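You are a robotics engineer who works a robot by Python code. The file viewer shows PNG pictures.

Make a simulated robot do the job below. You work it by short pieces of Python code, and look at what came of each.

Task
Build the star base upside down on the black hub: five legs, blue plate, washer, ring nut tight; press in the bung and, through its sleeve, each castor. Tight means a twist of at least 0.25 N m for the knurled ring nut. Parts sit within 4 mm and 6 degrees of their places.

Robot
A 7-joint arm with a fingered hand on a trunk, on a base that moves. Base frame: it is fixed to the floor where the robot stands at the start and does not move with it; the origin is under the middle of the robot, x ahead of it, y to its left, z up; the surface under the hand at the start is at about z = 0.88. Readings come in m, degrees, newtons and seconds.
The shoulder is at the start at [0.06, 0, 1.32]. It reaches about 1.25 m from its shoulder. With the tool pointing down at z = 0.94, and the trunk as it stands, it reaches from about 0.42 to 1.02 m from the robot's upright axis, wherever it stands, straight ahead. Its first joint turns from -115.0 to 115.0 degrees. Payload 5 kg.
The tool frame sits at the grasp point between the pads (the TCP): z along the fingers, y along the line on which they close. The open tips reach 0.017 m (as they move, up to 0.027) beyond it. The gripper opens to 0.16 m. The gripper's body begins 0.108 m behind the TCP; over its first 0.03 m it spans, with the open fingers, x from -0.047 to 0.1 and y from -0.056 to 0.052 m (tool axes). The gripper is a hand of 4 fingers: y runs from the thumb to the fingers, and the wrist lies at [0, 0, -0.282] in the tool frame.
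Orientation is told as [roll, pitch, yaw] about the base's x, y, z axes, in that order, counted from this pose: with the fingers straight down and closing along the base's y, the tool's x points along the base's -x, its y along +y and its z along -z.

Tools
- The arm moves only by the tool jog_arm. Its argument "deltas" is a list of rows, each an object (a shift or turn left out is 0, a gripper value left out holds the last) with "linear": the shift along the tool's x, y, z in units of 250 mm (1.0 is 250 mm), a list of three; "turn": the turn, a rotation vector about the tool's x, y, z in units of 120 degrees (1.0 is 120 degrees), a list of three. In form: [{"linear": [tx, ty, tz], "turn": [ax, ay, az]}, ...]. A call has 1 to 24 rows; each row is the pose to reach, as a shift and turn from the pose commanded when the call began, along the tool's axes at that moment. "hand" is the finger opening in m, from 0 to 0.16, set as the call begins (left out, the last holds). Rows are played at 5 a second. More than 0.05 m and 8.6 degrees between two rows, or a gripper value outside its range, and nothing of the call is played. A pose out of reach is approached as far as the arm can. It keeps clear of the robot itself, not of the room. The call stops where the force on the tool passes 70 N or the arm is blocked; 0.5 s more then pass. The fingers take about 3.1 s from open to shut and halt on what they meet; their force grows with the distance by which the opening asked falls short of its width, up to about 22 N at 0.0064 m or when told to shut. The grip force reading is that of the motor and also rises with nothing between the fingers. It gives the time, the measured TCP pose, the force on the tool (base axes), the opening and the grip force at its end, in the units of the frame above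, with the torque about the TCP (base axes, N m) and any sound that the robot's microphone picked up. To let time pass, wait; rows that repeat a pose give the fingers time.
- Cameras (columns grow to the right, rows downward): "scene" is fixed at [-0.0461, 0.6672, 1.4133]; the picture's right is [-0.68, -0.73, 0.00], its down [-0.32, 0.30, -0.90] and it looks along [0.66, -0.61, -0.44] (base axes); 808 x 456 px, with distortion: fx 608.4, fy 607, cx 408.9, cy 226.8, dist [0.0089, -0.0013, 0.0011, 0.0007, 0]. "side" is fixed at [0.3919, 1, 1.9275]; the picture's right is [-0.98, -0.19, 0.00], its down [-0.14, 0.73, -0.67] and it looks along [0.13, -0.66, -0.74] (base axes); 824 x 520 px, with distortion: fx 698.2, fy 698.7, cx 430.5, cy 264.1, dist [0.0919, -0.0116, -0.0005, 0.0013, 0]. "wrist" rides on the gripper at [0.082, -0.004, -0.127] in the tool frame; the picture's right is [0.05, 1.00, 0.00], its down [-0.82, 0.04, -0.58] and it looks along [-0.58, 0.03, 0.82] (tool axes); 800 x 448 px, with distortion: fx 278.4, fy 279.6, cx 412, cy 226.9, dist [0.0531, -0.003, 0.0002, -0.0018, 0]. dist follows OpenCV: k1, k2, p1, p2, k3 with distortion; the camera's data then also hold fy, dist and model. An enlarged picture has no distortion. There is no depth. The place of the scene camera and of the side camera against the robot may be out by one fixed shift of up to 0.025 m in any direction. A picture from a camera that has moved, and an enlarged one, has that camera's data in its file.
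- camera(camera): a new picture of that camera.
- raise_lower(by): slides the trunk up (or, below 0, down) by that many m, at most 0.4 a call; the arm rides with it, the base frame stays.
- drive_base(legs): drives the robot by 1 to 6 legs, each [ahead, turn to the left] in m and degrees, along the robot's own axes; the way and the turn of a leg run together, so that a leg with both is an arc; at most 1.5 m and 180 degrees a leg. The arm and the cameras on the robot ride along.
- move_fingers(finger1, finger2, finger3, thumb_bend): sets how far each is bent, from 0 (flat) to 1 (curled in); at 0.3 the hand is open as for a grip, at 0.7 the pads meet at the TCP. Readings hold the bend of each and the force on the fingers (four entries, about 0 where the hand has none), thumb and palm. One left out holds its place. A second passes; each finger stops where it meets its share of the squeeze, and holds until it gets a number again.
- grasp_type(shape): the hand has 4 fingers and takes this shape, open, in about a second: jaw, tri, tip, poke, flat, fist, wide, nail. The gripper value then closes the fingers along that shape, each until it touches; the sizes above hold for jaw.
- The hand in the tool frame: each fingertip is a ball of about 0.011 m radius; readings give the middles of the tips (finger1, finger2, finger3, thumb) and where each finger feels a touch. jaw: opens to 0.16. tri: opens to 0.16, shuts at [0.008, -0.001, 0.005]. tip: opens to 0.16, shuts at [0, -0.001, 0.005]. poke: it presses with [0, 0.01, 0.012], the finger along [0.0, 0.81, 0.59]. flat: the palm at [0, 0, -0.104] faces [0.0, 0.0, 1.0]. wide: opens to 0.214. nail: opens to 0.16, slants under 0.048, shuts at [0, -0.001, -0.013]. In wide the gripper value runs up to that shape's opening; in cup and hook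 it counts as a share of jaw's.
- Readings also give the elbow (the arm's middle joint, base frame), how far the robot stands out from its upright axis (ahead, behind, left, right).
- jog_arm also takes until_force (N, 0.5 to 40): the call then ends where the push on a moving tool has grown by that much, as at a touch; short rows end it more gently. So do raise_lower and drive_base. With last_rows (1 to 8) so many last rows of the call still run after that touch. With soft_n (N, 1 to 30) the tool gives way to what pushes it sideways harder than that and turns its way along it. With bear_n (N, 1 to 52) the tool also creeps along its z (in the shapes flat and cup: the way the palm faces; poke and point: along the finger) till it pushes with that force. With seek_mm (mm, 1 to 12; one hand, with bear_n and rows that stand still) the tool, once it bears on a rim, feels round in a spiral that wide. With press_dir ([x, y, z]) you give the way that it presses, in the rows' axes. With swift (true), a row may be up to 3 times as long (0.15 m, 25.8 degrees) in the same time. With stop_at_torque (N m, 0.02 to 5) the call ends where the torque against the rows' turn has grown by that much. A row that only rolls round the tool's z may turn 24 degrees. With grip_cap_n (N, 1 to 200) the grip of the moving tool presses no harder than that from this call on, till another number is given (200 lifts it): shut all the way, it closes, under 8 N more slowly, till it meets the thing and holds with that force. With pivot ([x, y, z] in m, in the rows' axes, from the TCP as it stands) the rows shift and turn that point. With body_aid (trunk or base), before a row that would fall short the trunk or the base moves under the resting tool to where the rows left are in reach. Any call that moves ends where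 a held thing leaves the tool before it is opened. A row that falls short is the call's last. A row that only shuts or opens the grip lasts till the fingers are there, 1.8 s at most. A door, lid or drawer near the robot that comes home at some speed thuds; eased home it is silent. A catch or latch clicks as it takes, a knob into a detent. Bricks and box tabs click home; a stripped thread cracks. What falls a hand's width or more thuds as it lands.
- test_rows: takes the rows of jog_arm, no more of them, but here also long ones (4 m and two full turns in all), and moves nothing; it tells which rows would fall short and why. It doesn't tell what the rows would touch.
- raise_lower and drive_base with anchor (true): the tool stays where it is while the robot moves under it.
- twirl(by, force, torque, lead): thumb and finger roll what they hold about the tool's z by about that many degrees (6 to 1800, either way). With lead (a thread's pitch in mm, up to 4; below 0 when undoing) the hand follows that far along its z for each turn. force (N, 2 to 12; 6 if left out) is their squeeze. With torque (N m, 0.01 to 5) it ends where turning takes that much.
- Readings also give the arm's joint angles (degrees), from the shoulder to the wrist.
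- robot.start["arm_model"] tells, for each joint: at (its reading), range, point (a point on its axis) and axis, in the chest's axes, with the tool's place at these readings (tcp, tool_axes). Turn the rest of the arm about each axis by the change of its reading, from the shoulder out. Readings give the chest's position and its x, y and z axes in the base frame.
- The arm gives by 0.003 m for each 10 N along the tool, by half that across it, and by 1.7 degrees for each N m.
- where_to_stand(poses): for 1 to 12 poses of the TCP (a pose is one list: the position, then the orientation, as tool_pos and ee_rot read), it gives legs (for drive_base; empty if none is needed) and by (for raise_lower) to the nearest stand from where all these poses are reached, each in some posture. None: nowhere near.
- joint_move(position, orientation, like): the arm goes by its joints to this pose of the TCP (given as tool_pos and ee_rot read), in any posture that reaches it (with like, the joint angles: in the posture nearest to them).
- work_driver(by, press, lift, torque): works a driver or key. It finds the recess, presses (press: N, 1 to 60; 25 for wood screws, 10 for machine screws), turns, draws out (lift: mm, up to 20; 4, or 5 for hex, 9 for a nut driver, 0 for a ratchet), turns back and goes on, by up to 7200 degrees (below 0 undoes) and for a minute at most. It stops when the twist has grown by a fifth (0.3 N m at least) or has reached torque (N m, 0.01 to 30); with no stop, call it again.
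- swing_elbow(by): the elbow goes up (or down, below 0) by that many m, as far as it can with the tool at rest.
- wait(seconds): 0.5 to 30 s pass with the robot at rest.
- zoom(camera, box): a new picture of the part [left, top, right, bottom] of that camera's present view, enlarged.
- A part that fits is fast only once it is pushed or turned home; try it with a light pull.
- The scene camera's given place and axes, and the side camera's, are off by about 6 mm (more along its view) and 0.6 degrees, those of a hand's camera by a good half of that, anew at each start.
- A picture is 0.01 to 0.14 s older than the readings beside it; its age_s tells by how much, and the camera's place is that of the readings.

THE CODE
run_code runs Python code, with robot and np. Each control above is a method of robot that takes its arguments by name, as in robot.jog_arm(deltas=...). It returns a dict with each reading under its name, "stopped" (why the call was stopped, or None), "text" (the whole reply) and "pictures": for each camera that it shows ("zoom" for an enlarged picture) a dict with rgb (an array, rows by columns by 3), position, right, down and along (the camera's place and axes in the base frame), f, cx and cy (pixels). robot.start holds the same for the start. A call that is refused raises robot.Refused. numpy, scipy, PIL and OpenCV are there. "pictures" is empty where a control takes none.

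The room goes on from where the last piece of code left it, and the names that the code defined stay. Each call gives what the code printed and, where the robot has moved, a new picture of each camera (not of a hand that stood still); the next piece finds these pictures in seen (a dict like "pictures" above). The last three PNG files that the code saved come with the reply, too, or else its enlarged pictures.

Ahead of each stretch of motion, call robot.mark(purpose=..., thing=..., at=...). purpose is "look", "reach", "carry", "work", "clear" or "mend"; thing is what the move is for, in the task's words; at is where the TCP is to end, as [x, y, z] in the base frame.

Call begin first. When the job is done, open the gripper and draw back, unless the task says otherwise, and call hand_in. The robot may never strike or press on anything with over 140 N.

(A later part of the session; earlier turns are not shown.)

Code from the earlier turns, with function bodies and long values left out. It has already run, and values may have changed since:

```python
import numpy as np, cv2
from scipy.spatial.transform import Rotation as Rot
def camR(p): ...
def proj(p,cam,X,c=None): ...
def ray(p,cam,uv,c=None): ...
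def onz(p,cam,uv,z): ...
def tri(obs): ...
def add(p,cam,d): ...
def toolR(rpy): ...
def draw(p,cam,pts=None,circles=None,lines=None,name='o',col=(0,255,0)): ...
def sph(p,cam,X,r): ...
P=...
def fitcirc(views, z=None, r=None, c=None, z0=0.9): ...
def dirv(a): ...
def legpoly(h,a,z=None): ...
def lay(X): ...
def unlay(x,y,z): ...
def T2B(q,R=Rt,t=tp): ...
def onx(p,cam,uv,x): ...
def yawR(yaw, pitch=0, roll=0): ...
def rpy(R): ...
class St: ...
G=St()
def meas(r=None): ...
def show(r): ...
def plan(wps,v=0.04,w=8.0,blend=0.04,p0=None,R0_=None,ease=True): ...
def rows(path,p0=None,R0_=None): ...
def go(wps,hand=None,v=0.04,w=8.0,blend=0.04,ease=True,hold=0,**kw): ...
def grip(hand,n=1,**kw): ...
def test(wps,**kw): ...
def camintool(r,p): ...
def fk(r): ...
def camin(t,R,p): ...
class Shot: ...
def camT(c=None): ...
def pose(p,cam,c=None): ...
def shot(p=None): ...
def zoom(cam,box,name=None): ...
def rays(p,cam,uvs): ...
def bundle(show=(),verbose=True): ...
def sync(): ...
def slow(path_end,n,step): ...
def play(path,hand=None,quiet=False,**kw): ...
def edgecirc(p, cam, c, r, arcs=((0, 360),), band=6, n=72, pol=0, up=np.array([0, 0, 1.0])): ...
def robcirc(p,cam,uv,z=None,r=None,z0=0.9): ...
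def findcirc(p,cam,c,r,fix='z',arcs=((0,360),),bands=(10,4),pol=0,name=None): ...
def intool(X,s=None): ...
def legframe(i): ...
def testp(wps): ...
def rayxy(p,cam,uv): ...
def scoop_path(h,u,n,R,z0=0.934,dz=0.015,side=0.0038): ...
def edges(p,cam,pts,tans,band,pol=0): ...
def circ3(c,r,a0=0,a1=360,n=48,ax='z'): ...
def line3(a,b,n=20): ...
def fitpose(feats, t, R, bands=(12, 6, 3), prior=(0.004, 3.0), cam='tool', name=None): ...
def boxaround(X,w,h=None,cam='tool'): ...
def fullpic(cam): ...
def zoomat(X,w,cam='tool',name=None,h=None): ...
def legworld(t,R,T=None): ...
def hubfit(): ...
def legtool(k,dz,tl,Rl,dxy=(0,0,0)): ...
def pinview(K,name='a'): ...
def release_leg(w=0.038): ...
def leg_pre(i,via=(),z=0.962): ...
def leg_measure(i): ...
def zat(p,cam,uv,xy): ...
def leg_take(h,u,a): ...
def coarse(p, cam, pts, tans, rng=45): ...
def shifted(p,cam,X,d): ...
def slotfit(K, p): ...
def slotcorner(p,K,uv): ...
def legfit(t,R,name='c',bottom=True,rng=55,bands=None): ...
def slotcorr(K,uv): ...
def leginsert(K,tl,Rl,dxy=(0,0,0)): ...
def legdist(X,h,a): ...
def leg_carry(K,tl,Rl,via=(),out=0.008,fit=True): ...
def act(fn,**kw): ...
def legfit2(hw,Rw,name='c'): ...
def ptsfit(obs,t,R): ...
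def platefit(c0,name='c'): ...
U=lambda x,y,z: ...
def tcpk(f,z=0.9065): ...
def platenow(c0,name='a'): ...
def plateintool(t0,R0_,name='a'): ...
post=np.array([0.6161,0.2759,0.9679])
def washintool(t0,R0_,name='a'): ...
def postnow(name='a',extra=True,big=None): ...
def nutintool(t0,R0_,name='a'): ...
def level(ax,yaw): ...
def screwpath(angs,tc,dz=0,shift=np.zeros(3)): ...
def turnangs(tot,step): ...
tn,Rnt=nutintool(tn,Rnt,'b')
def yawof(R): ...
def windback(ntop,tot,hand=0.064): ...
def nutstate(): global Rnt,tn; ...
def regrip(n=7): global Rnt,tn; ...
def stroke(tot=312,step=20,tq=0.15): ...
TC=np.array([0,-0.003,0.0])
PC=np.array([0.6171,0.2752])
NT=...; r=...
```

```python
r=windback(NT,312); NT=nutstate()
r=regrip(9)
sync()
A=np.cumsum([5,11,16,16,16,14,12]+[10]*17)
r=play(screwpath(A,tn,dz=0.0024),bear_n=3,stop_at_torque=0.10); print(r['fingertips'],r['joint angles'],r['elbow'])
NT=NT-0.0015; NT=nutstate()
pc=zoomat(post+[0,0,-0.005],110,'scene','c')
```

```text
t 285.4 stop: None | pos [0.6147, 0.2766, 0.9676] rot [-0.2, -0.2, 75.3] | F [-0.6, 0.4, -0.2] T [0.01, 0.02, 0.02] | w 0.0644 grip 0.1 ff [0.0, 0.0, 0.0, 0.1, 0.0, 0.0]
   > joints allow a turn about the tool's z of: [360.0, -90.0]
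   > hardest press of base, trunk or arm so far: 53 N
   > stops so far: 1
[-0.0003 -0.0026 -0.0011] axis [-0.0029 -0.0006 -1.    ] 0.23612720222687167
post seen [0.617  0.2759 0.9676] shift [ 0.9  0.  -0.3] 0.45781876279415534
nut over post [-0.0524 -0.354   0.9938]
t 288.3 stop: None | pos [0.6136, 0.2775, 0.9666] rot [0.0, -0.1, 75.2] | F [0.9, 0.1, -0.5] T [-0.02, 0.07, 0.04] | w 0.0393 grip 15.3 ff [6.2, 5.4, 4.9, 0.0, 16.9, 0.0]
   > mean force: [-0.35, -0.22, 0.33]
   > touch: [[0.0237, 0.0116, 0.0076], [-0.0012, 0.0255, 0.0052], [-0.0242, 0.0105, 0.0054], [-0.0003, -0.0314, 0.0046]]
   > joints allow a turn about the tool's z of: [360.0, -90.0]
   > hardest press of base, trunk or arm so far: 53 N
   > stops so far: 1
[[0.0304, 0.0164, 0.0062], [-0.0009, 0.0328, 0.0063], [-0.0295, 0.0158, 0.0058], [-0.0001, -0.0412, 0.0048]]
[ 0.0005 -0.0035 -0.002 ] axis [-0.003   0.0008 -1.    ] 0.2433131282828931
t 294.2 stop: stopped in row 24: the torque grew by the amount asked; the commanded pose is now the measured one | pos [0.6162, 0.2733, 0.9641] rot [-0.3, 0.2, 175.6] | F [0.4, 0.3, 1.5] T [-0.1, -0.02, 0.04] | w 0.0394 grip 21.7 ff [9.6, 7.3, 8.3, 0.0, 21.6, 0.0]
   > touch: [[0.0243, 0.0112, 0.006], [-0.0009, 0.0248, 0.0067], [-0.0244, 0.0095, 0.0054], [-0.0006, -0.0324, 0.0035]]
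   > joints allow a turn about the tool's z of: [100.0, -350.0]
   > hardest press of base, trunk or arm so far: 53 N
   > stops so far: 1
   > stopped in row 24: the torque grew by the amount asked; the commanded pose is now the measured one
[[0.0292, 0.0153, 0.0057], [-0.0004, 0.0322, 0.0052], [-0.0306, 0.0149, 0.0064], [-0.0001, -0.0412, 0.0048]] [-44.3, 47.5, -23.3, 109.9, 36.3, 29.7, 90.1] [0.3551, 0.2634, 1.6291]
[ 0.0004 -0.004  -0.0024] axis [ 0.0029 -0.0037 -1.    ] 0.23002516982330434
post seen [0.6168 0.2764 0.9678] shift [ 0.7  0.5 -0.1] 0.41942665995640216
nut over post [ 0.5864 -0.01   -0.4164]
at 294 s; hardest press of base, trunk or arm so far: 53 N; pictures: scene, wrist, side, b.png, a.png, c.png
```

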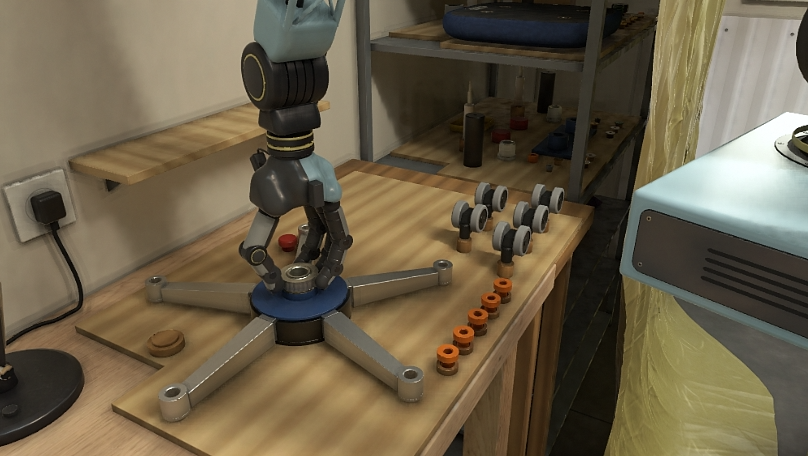

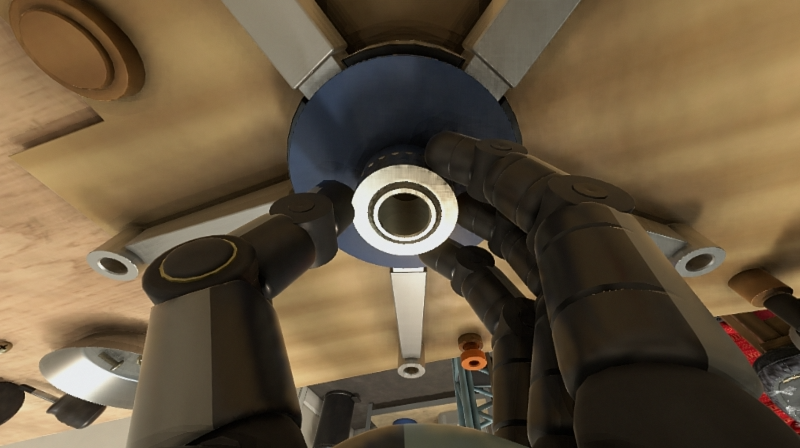

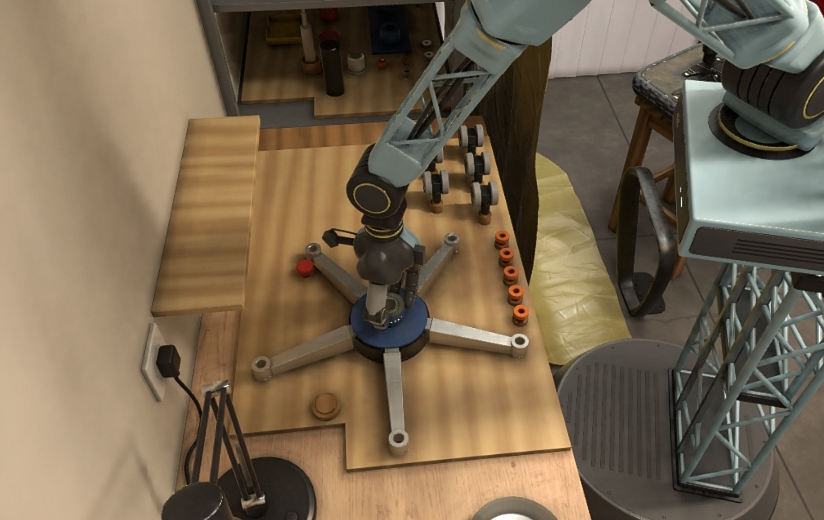

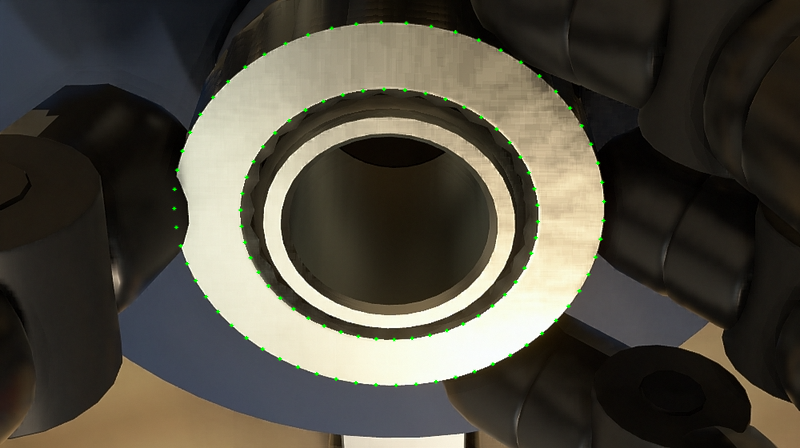

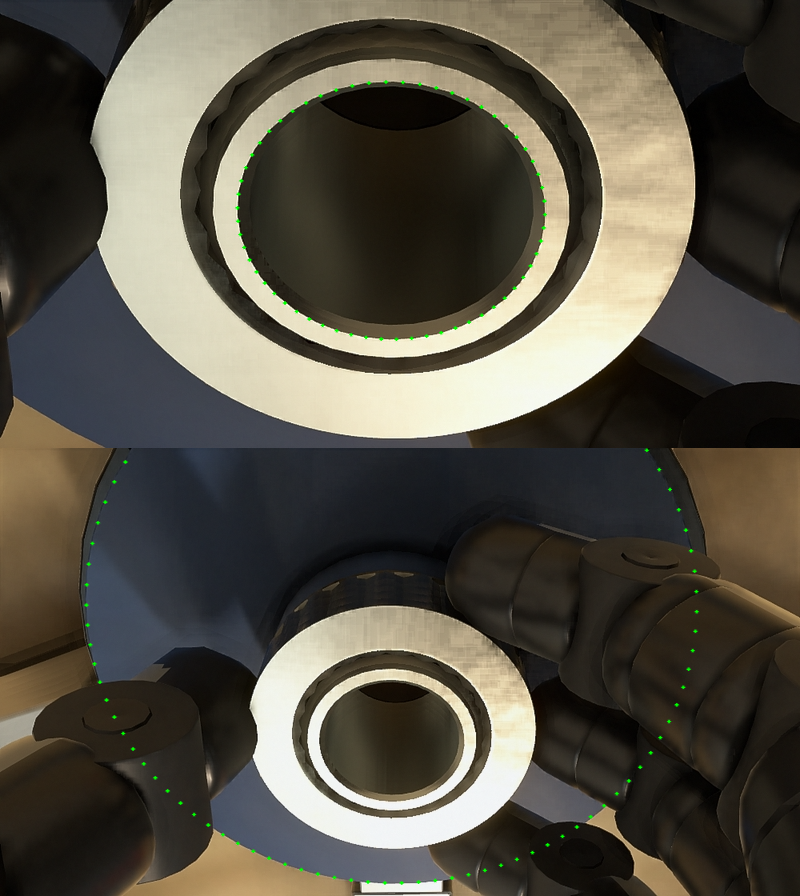

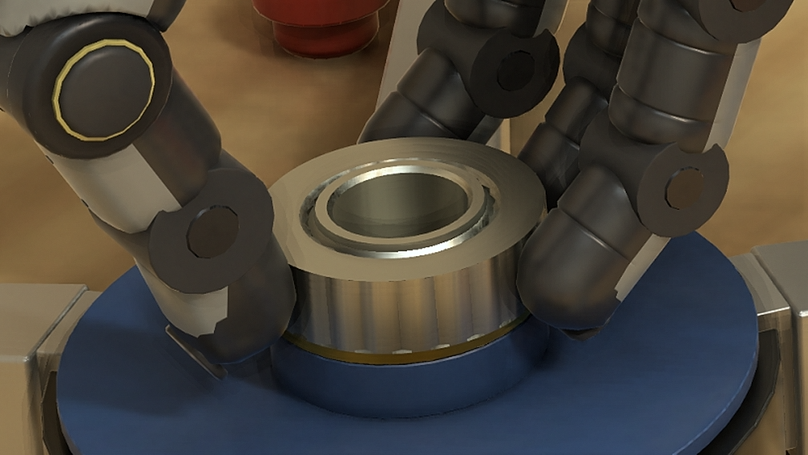

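```python
sync(); G.R=meas()[1]
A=np.cumsum([2.0]+[3.0]*23)
r=play(screwpath(A,tn,dz=0.0025),bear_n=3,stop_at_torque=0.35); print(r['fingertips'],r['joint angles'],r['elbow']); print(r['text'])
NT=nutstate()
pc=zoomat(post+[0,0,-0.005],110,'scene','c')
```

```text
t 297.3 stop: stopped in row 8: the torque grew by the amount asked; the commanded pose is now the measured one | pos [0.6151, 0.2733, 0.9642] rot [-0.2, 0.0, 156.1] | F [0.6, -0.4, 1.7] T [-0.06, 0.02, 0.22] | w 0.0394 grip 22.1 ff [10.7, 7.1, 7.9, 0.0, 19.9, 0.0]
   > touch: [[0.0241, 0.0111, 0.0063], [-0.0013, 0.0252, 0.0054], [-0.0253, 0.0113, 0.0066], [-0.001, -0.031, 0.0052]]
   > joints allow a turn about the tool's z of: [80.0, -360.0]
   > hardest press of base, trunk or arm so far: 53 N
   > stops so far: 1
   > stopped in row 8: the torque grew by the amount asked; the commanded pose is now the measured one
[[0.0292, 0.0153, 0.0057], [0.0005, 0.0328, 0.0063], [-0.0298, 0.0154, 0.0059], [-0.0001, -0.0412, 0.0048]] [-47.9, 48.8, -27.8, 109.9, 41.8, 31.8, 105.6] [0.3436, 0.2832, 1.6192]
t: 297.3
tool_pos: [0.6151, 0.2733, 0.9642]
ee_rot: [-0.2, 0.0, 156.1]
wrist_force: [0.6, -0.4, 1.7]
wrist_torque: [-0.06, 0.02, 0.22]
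width: 0.0394
grip_force: 22.1
shape: jaw
bend: [0.68, 0.59, 0.67, 0.56]
finger forces: [10.7, 7.1, 7.9, 0.0, 19.9, 0.0]
fingertips: [[0.0292, 0.0153, 0.0057], [0.0005, 0.0328, 0.0063], [-0.0298, 0.0154, 0.0059], [-0.0001, -0.0412, 0.0048]]
touch: [[0.0241, 0.0111, 0.0063], [-0.0013, 0.0252, 0.0054], [-0.0253, 0.0113, 0.0066], [-0.001, -0.031, 0.0052]]
joint angles: [-47.9, 48.8, -27.8, 109.9, 41.8, 31.8, 105.6]
elbow: [0.3436, 0.2832, 1.6192]
joints allow a turn about the tool's z of: [80.0, -360.0]
trunk travel left (down, up): [-0.676, 0.314]
robot x, y, heading: [0.0036, -0.0003, 0.1]
stands out: [0.719, 0.31, 0.367, 0.35]
chest position: [0.0001, -0.0004, 1.3201]
chest axes: [[1.0, 0.0001, -0.0001], [-0.0001, 1.0, -0.0001], [0.0001, 0.0001, 1.0]]
hardest press of base, trunk or arm so far: 53 N
stops so far: 1
stopped in row 8: the torque grew by the amount asked; the commanded pose is now the measured one
[ 0.0002 -0.0037 -0.0024] axis [ 0.0005 -0.0009 -1.    ] 0.22266399247554833
post seen [0.6168 0.2765 0.9675] shift [ 0.7  0.6 -0.4] 0.7095446467647847
nut over post [ 0.3446 -0.8725 -0.759 ]
at 297 s; hardest press of base, trunk or arm so far: 53 N; pictures: scene, wrist, side, b.png, a.png, c.png
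```

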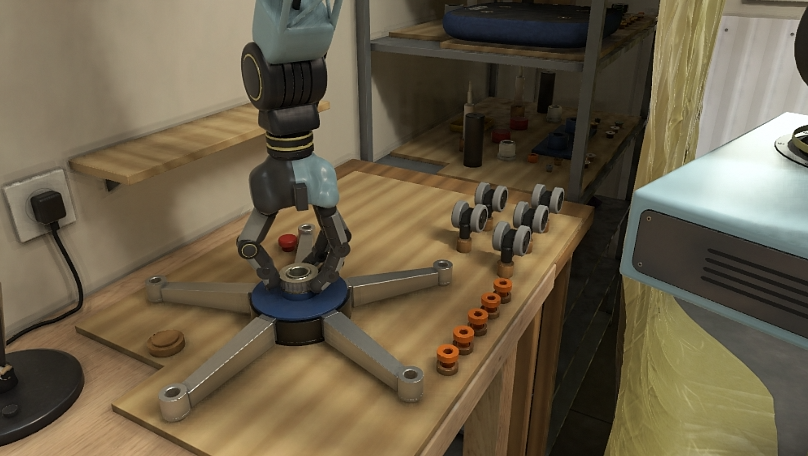

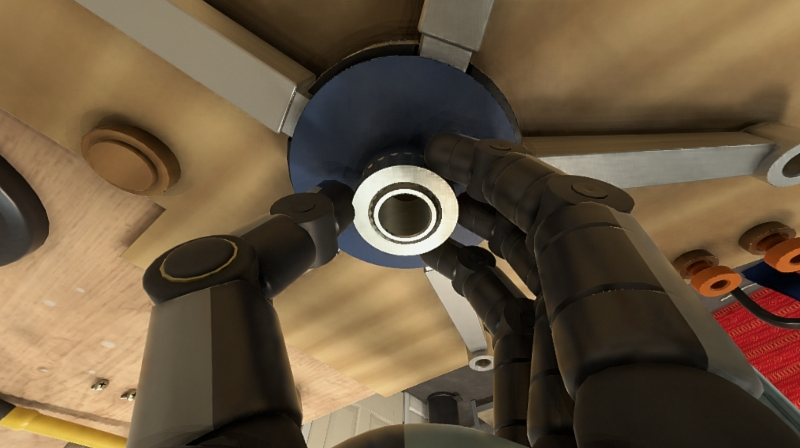

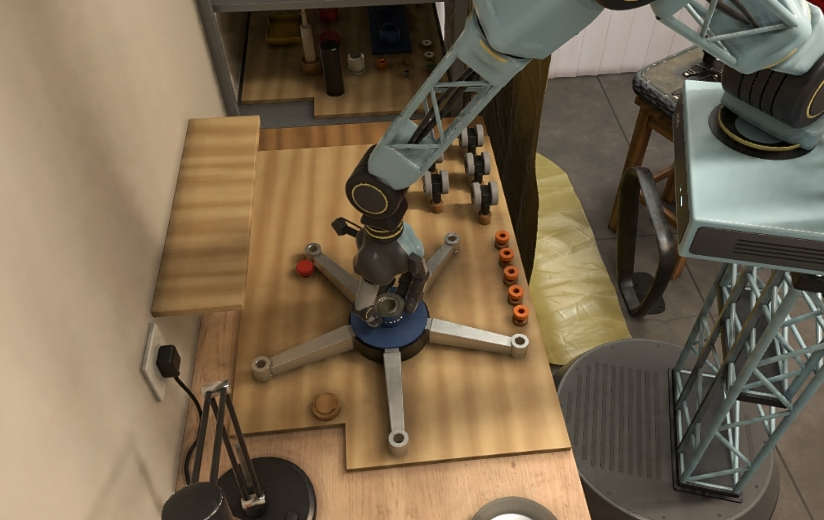

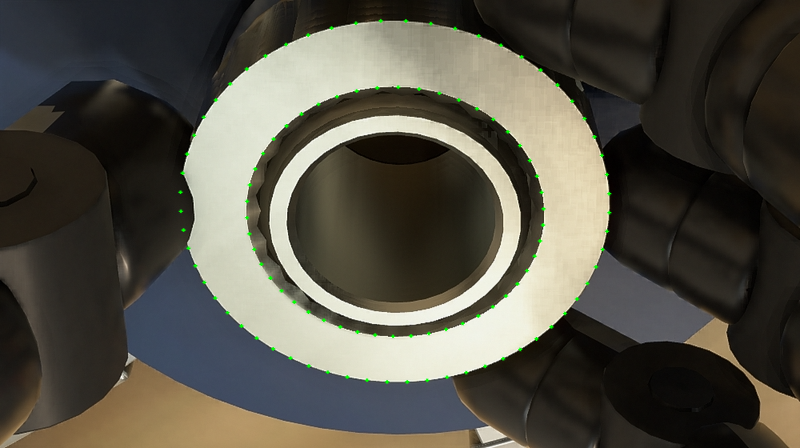

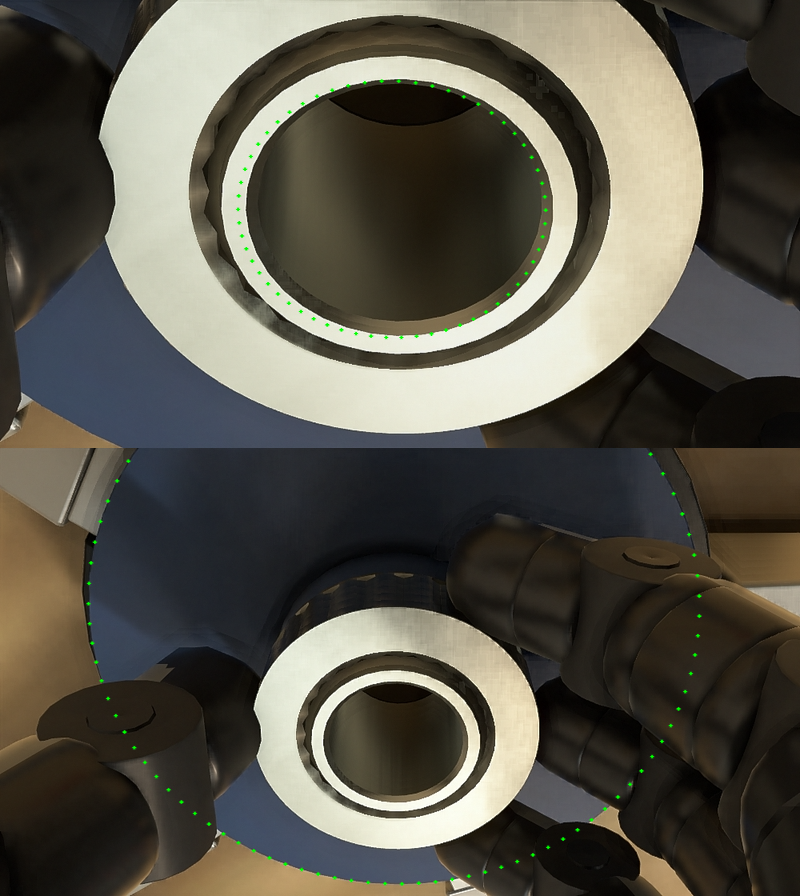

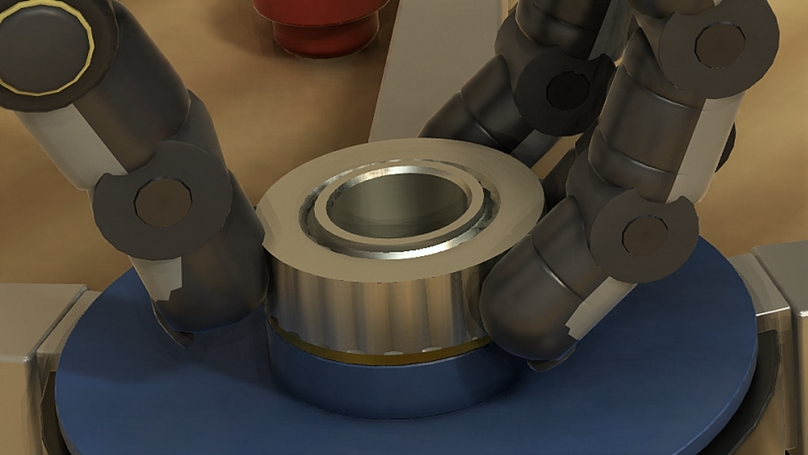

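```python
sync(); G.R=meas()[1]
r=play(screwpath([1.5,3,4,4],tn)); print(r['wrist_torque'],r['ee_rot'],[l for l in r['text'].split('\n') if 'sound' in l or 'mean' in l])
pc=zoomat(post+[0,0,-0.005],110,'scene','c')
B0=P['bung'].copy()
zoomat(B0,80,'scene','a'); zoomat(B0,90,'side','b');
```

```text
t 298.1 stop: None | pos [0.6154, 0.2731, 0.9642] rot [-0.3, 0.0, 152.3] | F [-0.4, -0.8, 0.3] T [-0.09, 0.1, 0.34] | w 0.0392 grip 21.5 ff [9.2, 6.6, 9.2, 0.0, 18.3, 0.0]
   > touch: [[0.0239, 0.0085, 0.0053], [0.0002, 0.0258, 0.0063], [-0.025, 0.012, 0.0055], [-0.0016, -0.0317, 0.0044]]
   > joints allow a turn about the tool's z of: [80.0, -360.0]
   > hardest press of base, trunk or arm so far: 53 N
   > stops so far: 1
[-0.09, 0.1, 0.34] [-0.3, 0.0, 152.3] []
at 298 s; hardest press of base, trunk or arm so far: 53 N; pictures: scene, wrist, side, c.png, a.png, b.png
```

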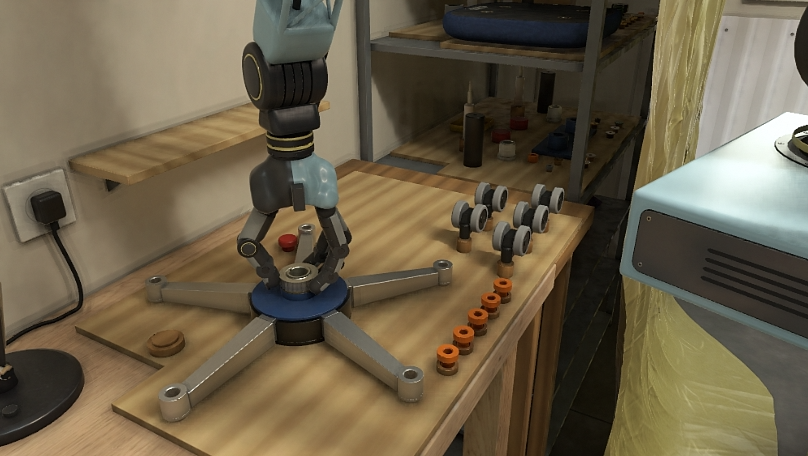

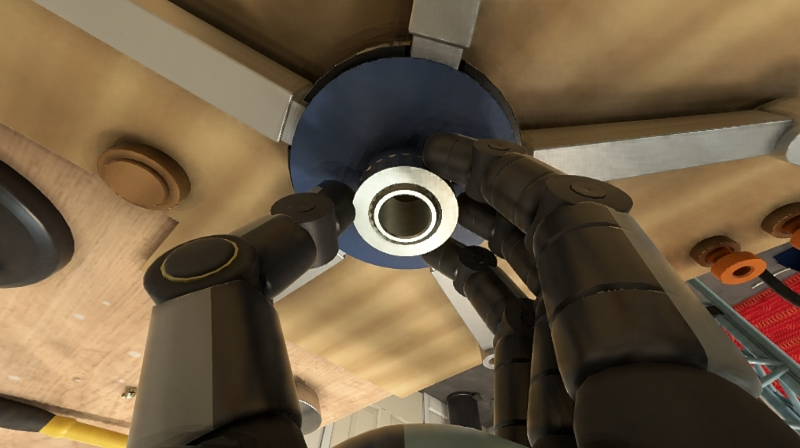

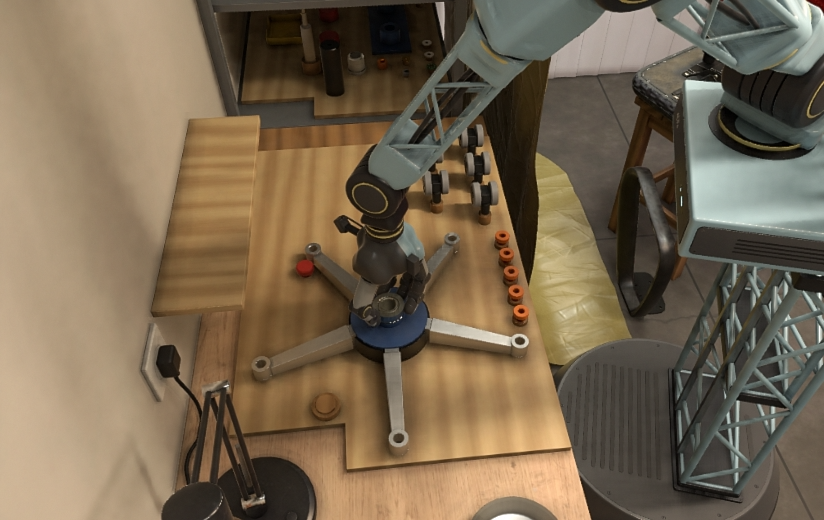

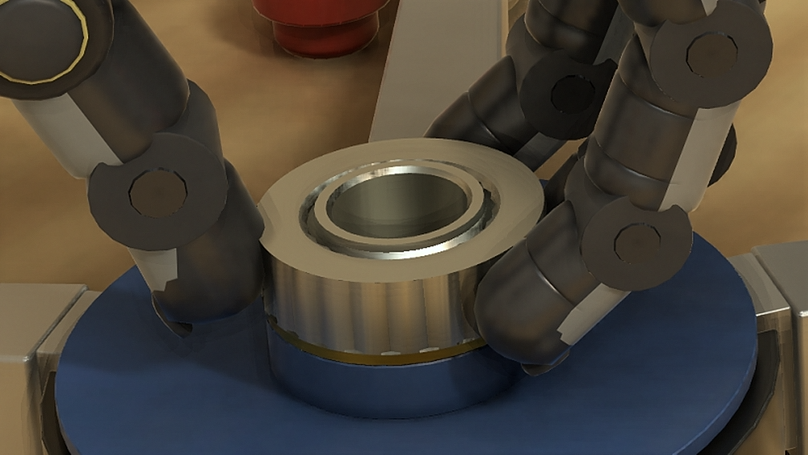

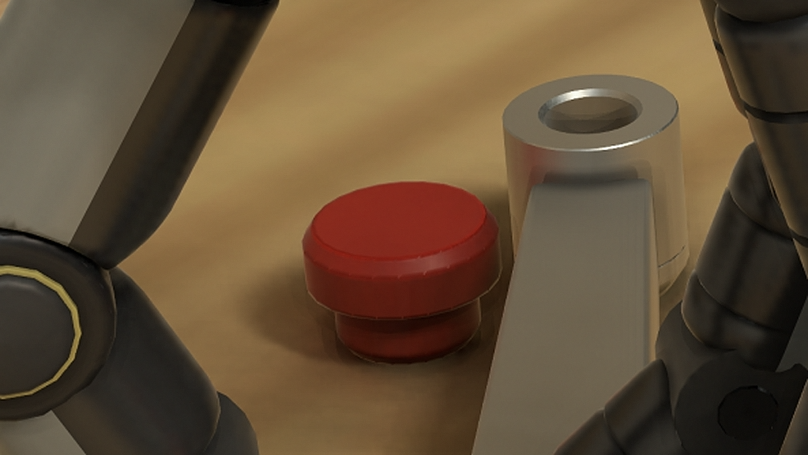

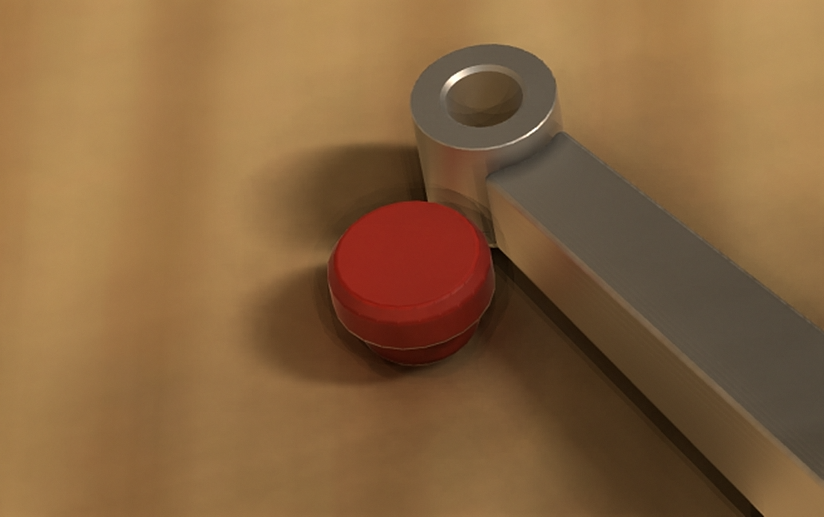

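```python
r=play(screwpath([2,4,6,6],tn)); print(r['wrist_torque'],r['ee_rot']); print(r['text'][-400:])
pc=zoomat(post+[0,0,-0.005],110,'scene','c')
pa=zoomat(B0,80,'scene'); pb=zoomat(B0,90,'side')
cb,rb,e=fitcirc([(pa,'scene',[(314,228),(340,197),(410,181),(465,192),(487,215),(460,245),(400,260),(340,253)]),(pb,'side',[(337,262),(352,222),(415,202),(465,215),(485,252),(465,290),(410,306),(360,296)])]); print('bung top',cb,rb,e,lay(cb))
for nm,pts in (('head lower',[(305,285),(340,311),(400,319),(460,305),(498,275)]),('chamfer',[(304,248),(340,272),(400,278),(460,264),(498,235)]),('foot',[(338,338),(370,358),(410,362),(450,352),(479,325)])):
    print(nm,fitcirc([(pa,'scene',pts)],c=cb))
cs,rs,e=fitcirc([(pa,'scene',[(503,118),(530,87),(600,74),(660,85),(678,107),(650,137),(590,151),(525,141)]),(pb,'side',[(412,100),(430,62),(490,44),(535,57),(556,92),(535,132),(480,150),(435,138)])]); print('socket E',cs,rs,e,lay(cs))
```

```text
t 299.2 stop: None | pos [0.6153, 0.2735, 0.9641] rot [-0.1, 0.1, 146.4] | F [3.3, -2.8, 0.4] T [-0.05, 0.06, 0.45] | w 0.038 grip 22.0 ff [13.8, 6.8, 8.9, 0.0, 17.5, 0.1]
   > touch: [[0.0242, 0.0069, 0.0063], [0.0014, 0.0237, 0.0053], [-0.0233, 0.0132, 0.0066], [-0.0013, -0.0303, 0.004]]
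   > joints allow a turn about the tool's z of: [70.0, -360.0]
   > hardest press of base, trunk or arm so far: 53 N
   > stops so far: 1
[-0.05, 0.06, 0.45] [-0.1, 0.1, 146.4]
bow: [0.3383, 0.2913, 1.6176]
joints allow a turn about the tool's z of: [70.0, -360.0]
trunk travel left (down, up): [-0.676, 0.314]
robot x, y, heading: [0.0037, -0.0003, 0.1]
stands out: [0.713, 0.31, 0.376, 0.35]
chest position: [0.0013, 0.0003, 1.3196]
chest axes: [[1.0, 0.0, -0.0004], [0.0, 1.0, -0.0002], [0.0004, 0.0002, 1.0]]
hardest press of base, trunk or arm so far: 53 N
stops so far: 1
bung top [0.8073 0.1741 0.9152] 0.01512 0.4 [ 0.8224 -0.0753  0.9152]
head lower (array([0.8073, 0.1741, 0.9048]), 0.0169, 0.34)
chamfer (array([0.8073, 0.1741, 0.8655]), 0.08378, 5.24)
foot (array([0.8073, 0.1741, 0.8937]), 0.01225, 0.26)
socket E [0.802  0.1372 0.9259] 0.01541 0.28 [ 0.8063 -0.1089  0.9259]
at 299 s; hardest press of base, trunk or arm so far: 53 N; pictures: scene, wrist, side, c.png
```

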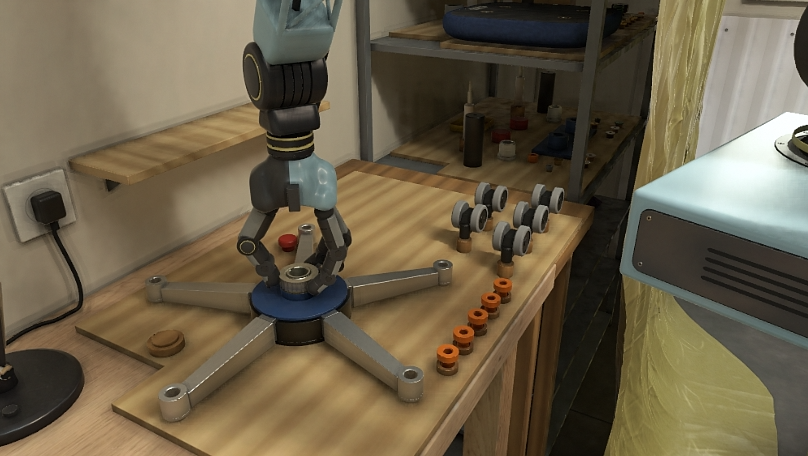

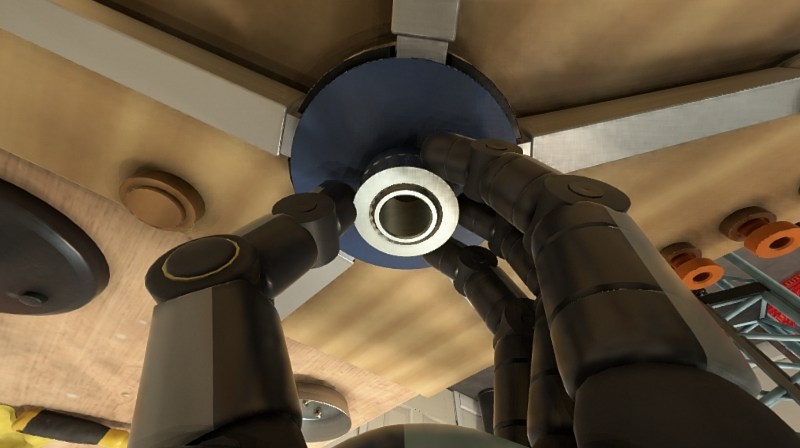

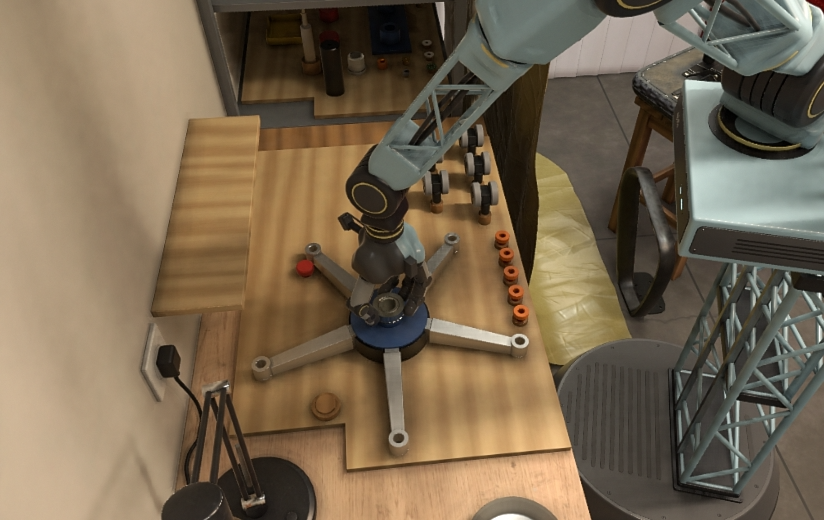

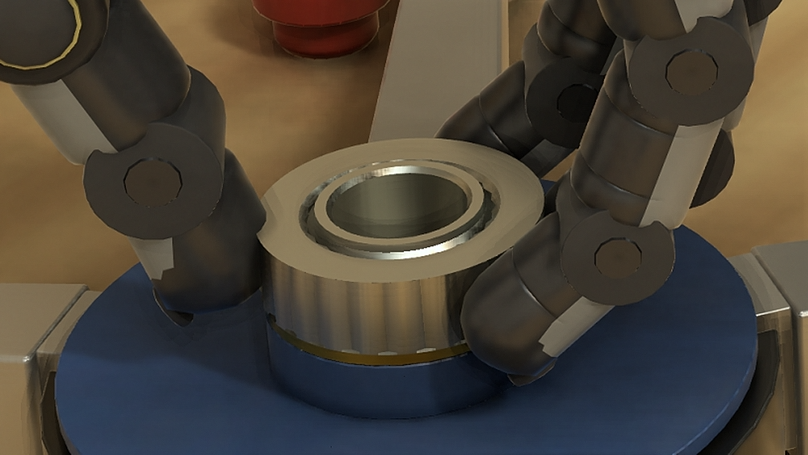

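```python
for i in range(51,57): print(i,G.log[i][2]['bend'],G.log[i][2]['fingertips'])
t,R=shot().T()
def tl(*a): return t+R@np.array(a)
pa=zoomat(tl(0,0,-0.15),330,'scene',h=330*456/808); pb=zoomat(tl(0,0,-0.15),230,'side')
def boxl(lo,hi):
    L=[]
    for ax in range(3):
        o=[i for i in range(3) if i!=ax]
        for a in (0,1):
            for b in (0,1):
                p=np.array(lo,float); p[o[0]]=(lo,hi)[a][o[0]]; p[o[1]]=(lo,hi)[b][o[1]]; q=p.copy(); q[ax]=hi[ax]; L.append([tl(*p),tl(*q)])
    return L
L=boxl([-0.066,-0.012,-0.165],[-0.04,0.012,-0.125])+boxl([0.075,-0.019,-0.155],[0.112,0.011,-0.118])
C=[(tl(0,0,-0.135),0.058),(tl(0,0,-0.2),0.04)]
draw(pa,'scene',lines=L,circles=C,name='a'); draw(pb,'side',lines=L,circles=C,name='b')
pc=zoom('side',[130,90,330,340]); draw(pc,'side',lines=[np.linspace(U(0.889,-0.314,1.098),U(0.889,0.166,1.098),10),np.linspace(U(0.889,0.166,1.098),U(1.0,0.166,1.098),10),np.linspace(U(0.889,0.166,1.085),U(1.0,0.166,1.085),10)],name='c');
```

```text
51 [0.45, 0.45, 0.45, 0.56] [[0.03, 0.0586, 0.0097], [-0.0003, 0.0587, 0.0105], [-0.0299, 0.0603, 0.0106], [-0.0006, -0.0401, 0.0039]]
52 [0.2, 0.2, 0.2, 0.57] [[0.0307, 0.1031, 0.0], [0.0007, 0.1039, -0.0008], [-0.0302, 0.1039, 0.0001], [-0.0004, -0.0344, 0.0022]]
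53 [0.2, 0.2, 0.2, 0.45] [[0.0298, 0.1042, 0.0002], [0.0001, 0.1031, 0.0013], [-0.0297, 0.1027, 0.0007], [0.0, -0.0368, 0.0033]]
54 [0.42, 0.42, 0.42, 0.56] [[0.0305, 0.0651, 0.0136], [0.0001, 0.0633, 0.0134], [-0.0304, 0.0628, 0.014], [0.0001, -0.0363, 0.0022]]
55 [0.52, 0.51, 0.5, 0.56] [[0.0291, 0.0433, 0.0137], [0.0001, 0.046, 0.0134], [-0.0309, 0.0484, 0.0129], [-0.0002, -0.0415, 0.0045]]
56 [0.69, 0.68, 0.67, 0.61] [[0.0299, 0.0136, 0.0045], [0.0006, 0.0149, 0.0075], [-0.0305, 0.0181, 0.0052], [-0.0001, -0.0308, 0.0037]]
at 299 s; hardest press of base, trunk or arm so far: 53 N; pictures: a.png, b.png, c.png
```

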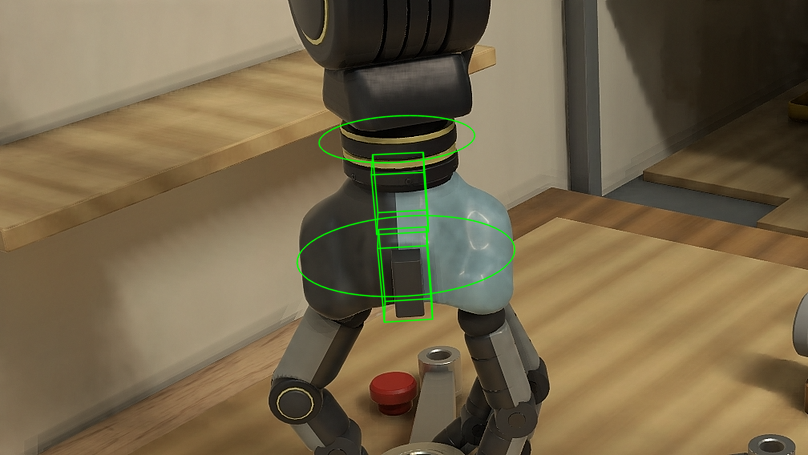

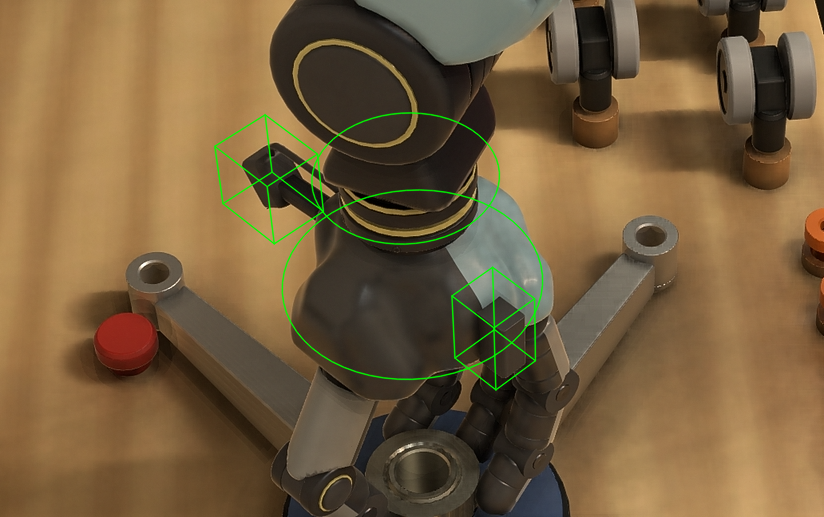

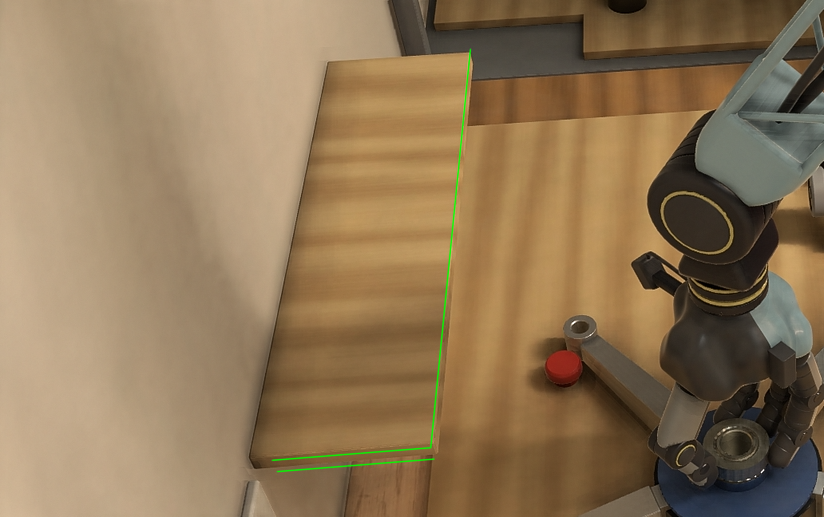

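```python
robot.mark(purpose='clear',thing='ring nut',at=[0.6153,0.2735,1.0])
r=act(robot.grasp_type,shape='tip'); print(r['fingertips'],r['bend'])
pc=zoomat(post+[0,0,-0.005],110,'scene','c')
```

```text
t 300.1 stop: None | pos [0.6153, 0.2744, 0.9646] rot [-0.1, 0.2, 145.5] | F [-0.1, 0.0, 0.7] T [0.01, -0.01, -0.01] | w 0.1601 grip 0.0 ff [0.0, 0.0, 0.0, 0.0, 0.0, 0.0]
   > hardest press of base, trunk or arm so far: 53 N
   > stops so far: 1
[[0.0306, 0.114, -0.0062], [0.0003, 0.0897, 0.0075], [-0.0306, 0.1211, -0.0121], [0.0, -0.0879, 0.0061]] [0.11, 0.31, 0.05, 0.32]
at 300 s; hardest press of base, trunk or arm so far: 53 N; pictures: scene, wrist, side, c.png
```

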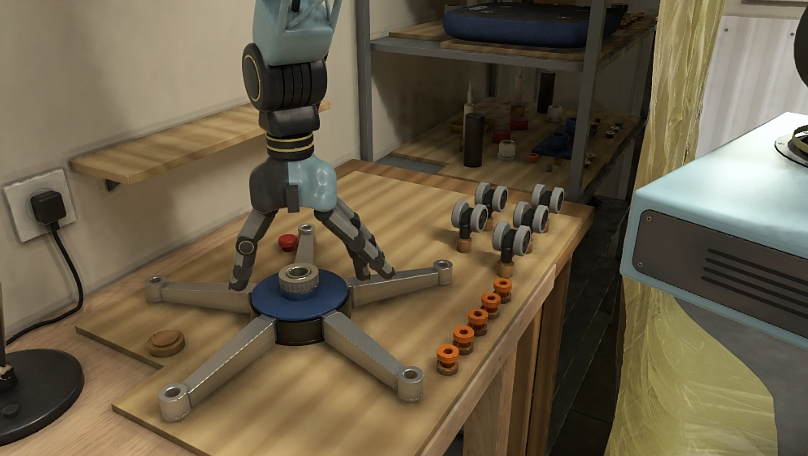

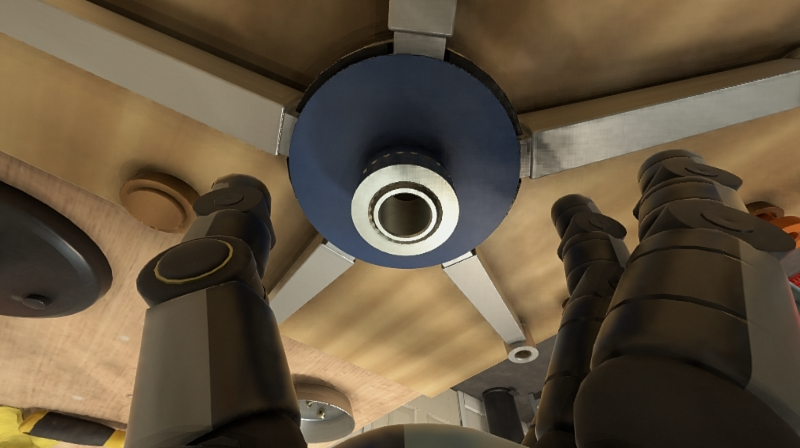

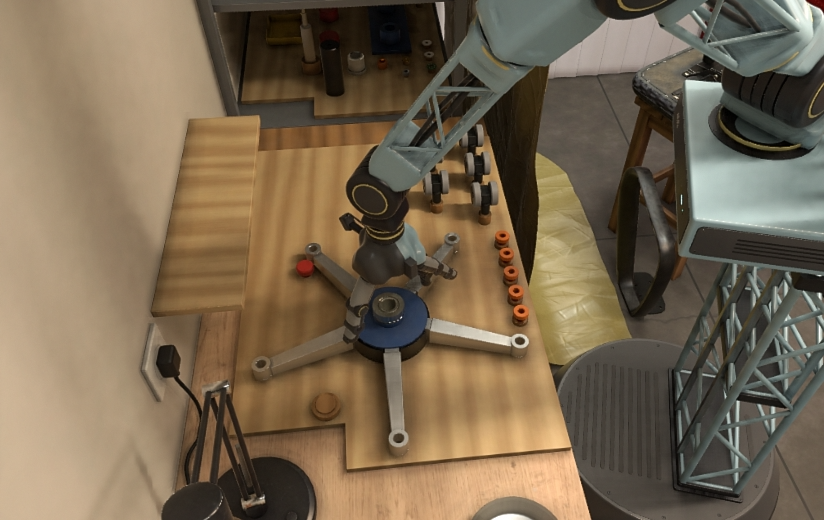

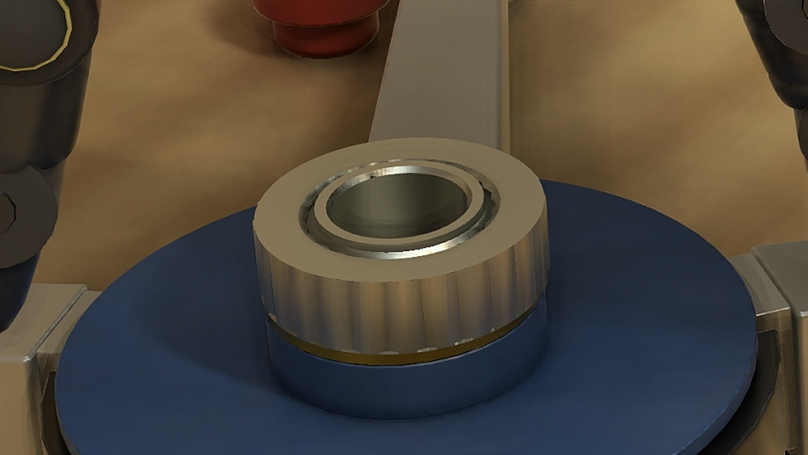

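```python
BG=np.array([0.8073,0.1741,0.9152]); P['sE']=np.array([0.8020,0.1372,0.9259])
Rb=yawR(67.6,-4,0); TB=np.array([0,-0.001,0.005])
gb=BG+[0,0,-0.0066]-Rb@TB; print(gb,lay(gb))
robot.mark(purpose='reach',thing='bung',at=gb.tolist())
sync(); G.R=yawR(145.5)
w1=G.p+[0,0,0.04]; w2=U(0.70,0.05,1.005); w3=U(0.775,-0.03,0.995); w4=gb+[0,0,0.062]; w5=gb+[0,0,0.040]
wps=[(w1,yawR(-170),0.015),(w2,yawR(-60),0.03),(w3,yawR(35,-4),0.03),(w4,Rb,0.015),(w5,Rb)]
testp(wps)
try: r=go(wps,hand=0.043,v=0.035,w=15)
except robot.Refused as e:
    print('refused',e); r=go(wps,hand=0.043,v=0.035,w=8.4)
print(r['fingertips'],r['joint angles'],r['elbow'])
pw=zoomat(BG,170,'wrist'); cb,rb,uv=findcirc(pw,'wrist',BG,0.0151,bands=(10,4),name='a'); print(cb,rb)
zoom('scene',[180,60,480,330],'b'); zoom('side',[180,130,460,340],'c');
```

```text
[0.8062 0.1742 0.9136] [ 0.8214 -0.0749  0.9136]
would fall short: row 3, 4 (row 3: joint 7 at its end (1 is at the shoulder); short by 0.012 m and 26.0 degrees; another posture of the arm reaches the last pose; with body_aid the robot looks for a place from which the rows are in reach)
fingertips at the last pose, as now bent (base frame): [[0.69, 0.189, 0.957], [0.725, 0.208, 0.946], [0.706, 0.247, 0.967], [0.89, 0.141, 0.947]]
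refused row 2 steps farther than a row can; nothing moved
t 304.4 stop: None | pos [0.655, 0.2529, 1.0059] rot [0.0, -0.1, -65.5] | F [-0.6, 0.0, 0.3] T [-0.01, 0.05, 0.0] | w 0.0426 grip 0.1 ff [0.0, 0.0, 0.1, 0.1, 0.1, 0.0]
   > joints allow a turn about the tool's z of: [220.0, -220.0]
   > hardest press of base, trunk or arm so far: 53 N
   > stops so far: 1
t 308.4 stop: None | pos [0.8072, 0.174, 0.9529] rot [0.2, -4.2, 67.7] | F [-0.3, 0.0, -0.6] T [0.0, -0.01, 0.0] | w 0.0426 grip 0.1 ff [0.0, 0.1, 0.0, 0.0, 0.0, 0.0]
   > joints allow a turn about the tool's z of: [360.0, -70.0]
   > hardest press of base, trunk or arm so far: 53 N
   > stops so far: 1
[[0.0299, 0.1247, -0.0151], [0.0, 0.0315, 0.0056], [-0.0297, 0.1249, -0.0148], [-0.0007, -0.0348, 0.0043]] [10.9, 61.8, 35.9, 86.1, -42.1, 43.4, -117.6] [0.5119, -0.0628, 1.5263]
[0.8091 0.174  0.9152] 0.014970112199470559
at 308 s; hardest press of base, trunk or arm so far: 53 N; pictures: scene, wrist, side, a.png, b.png, c.png
```

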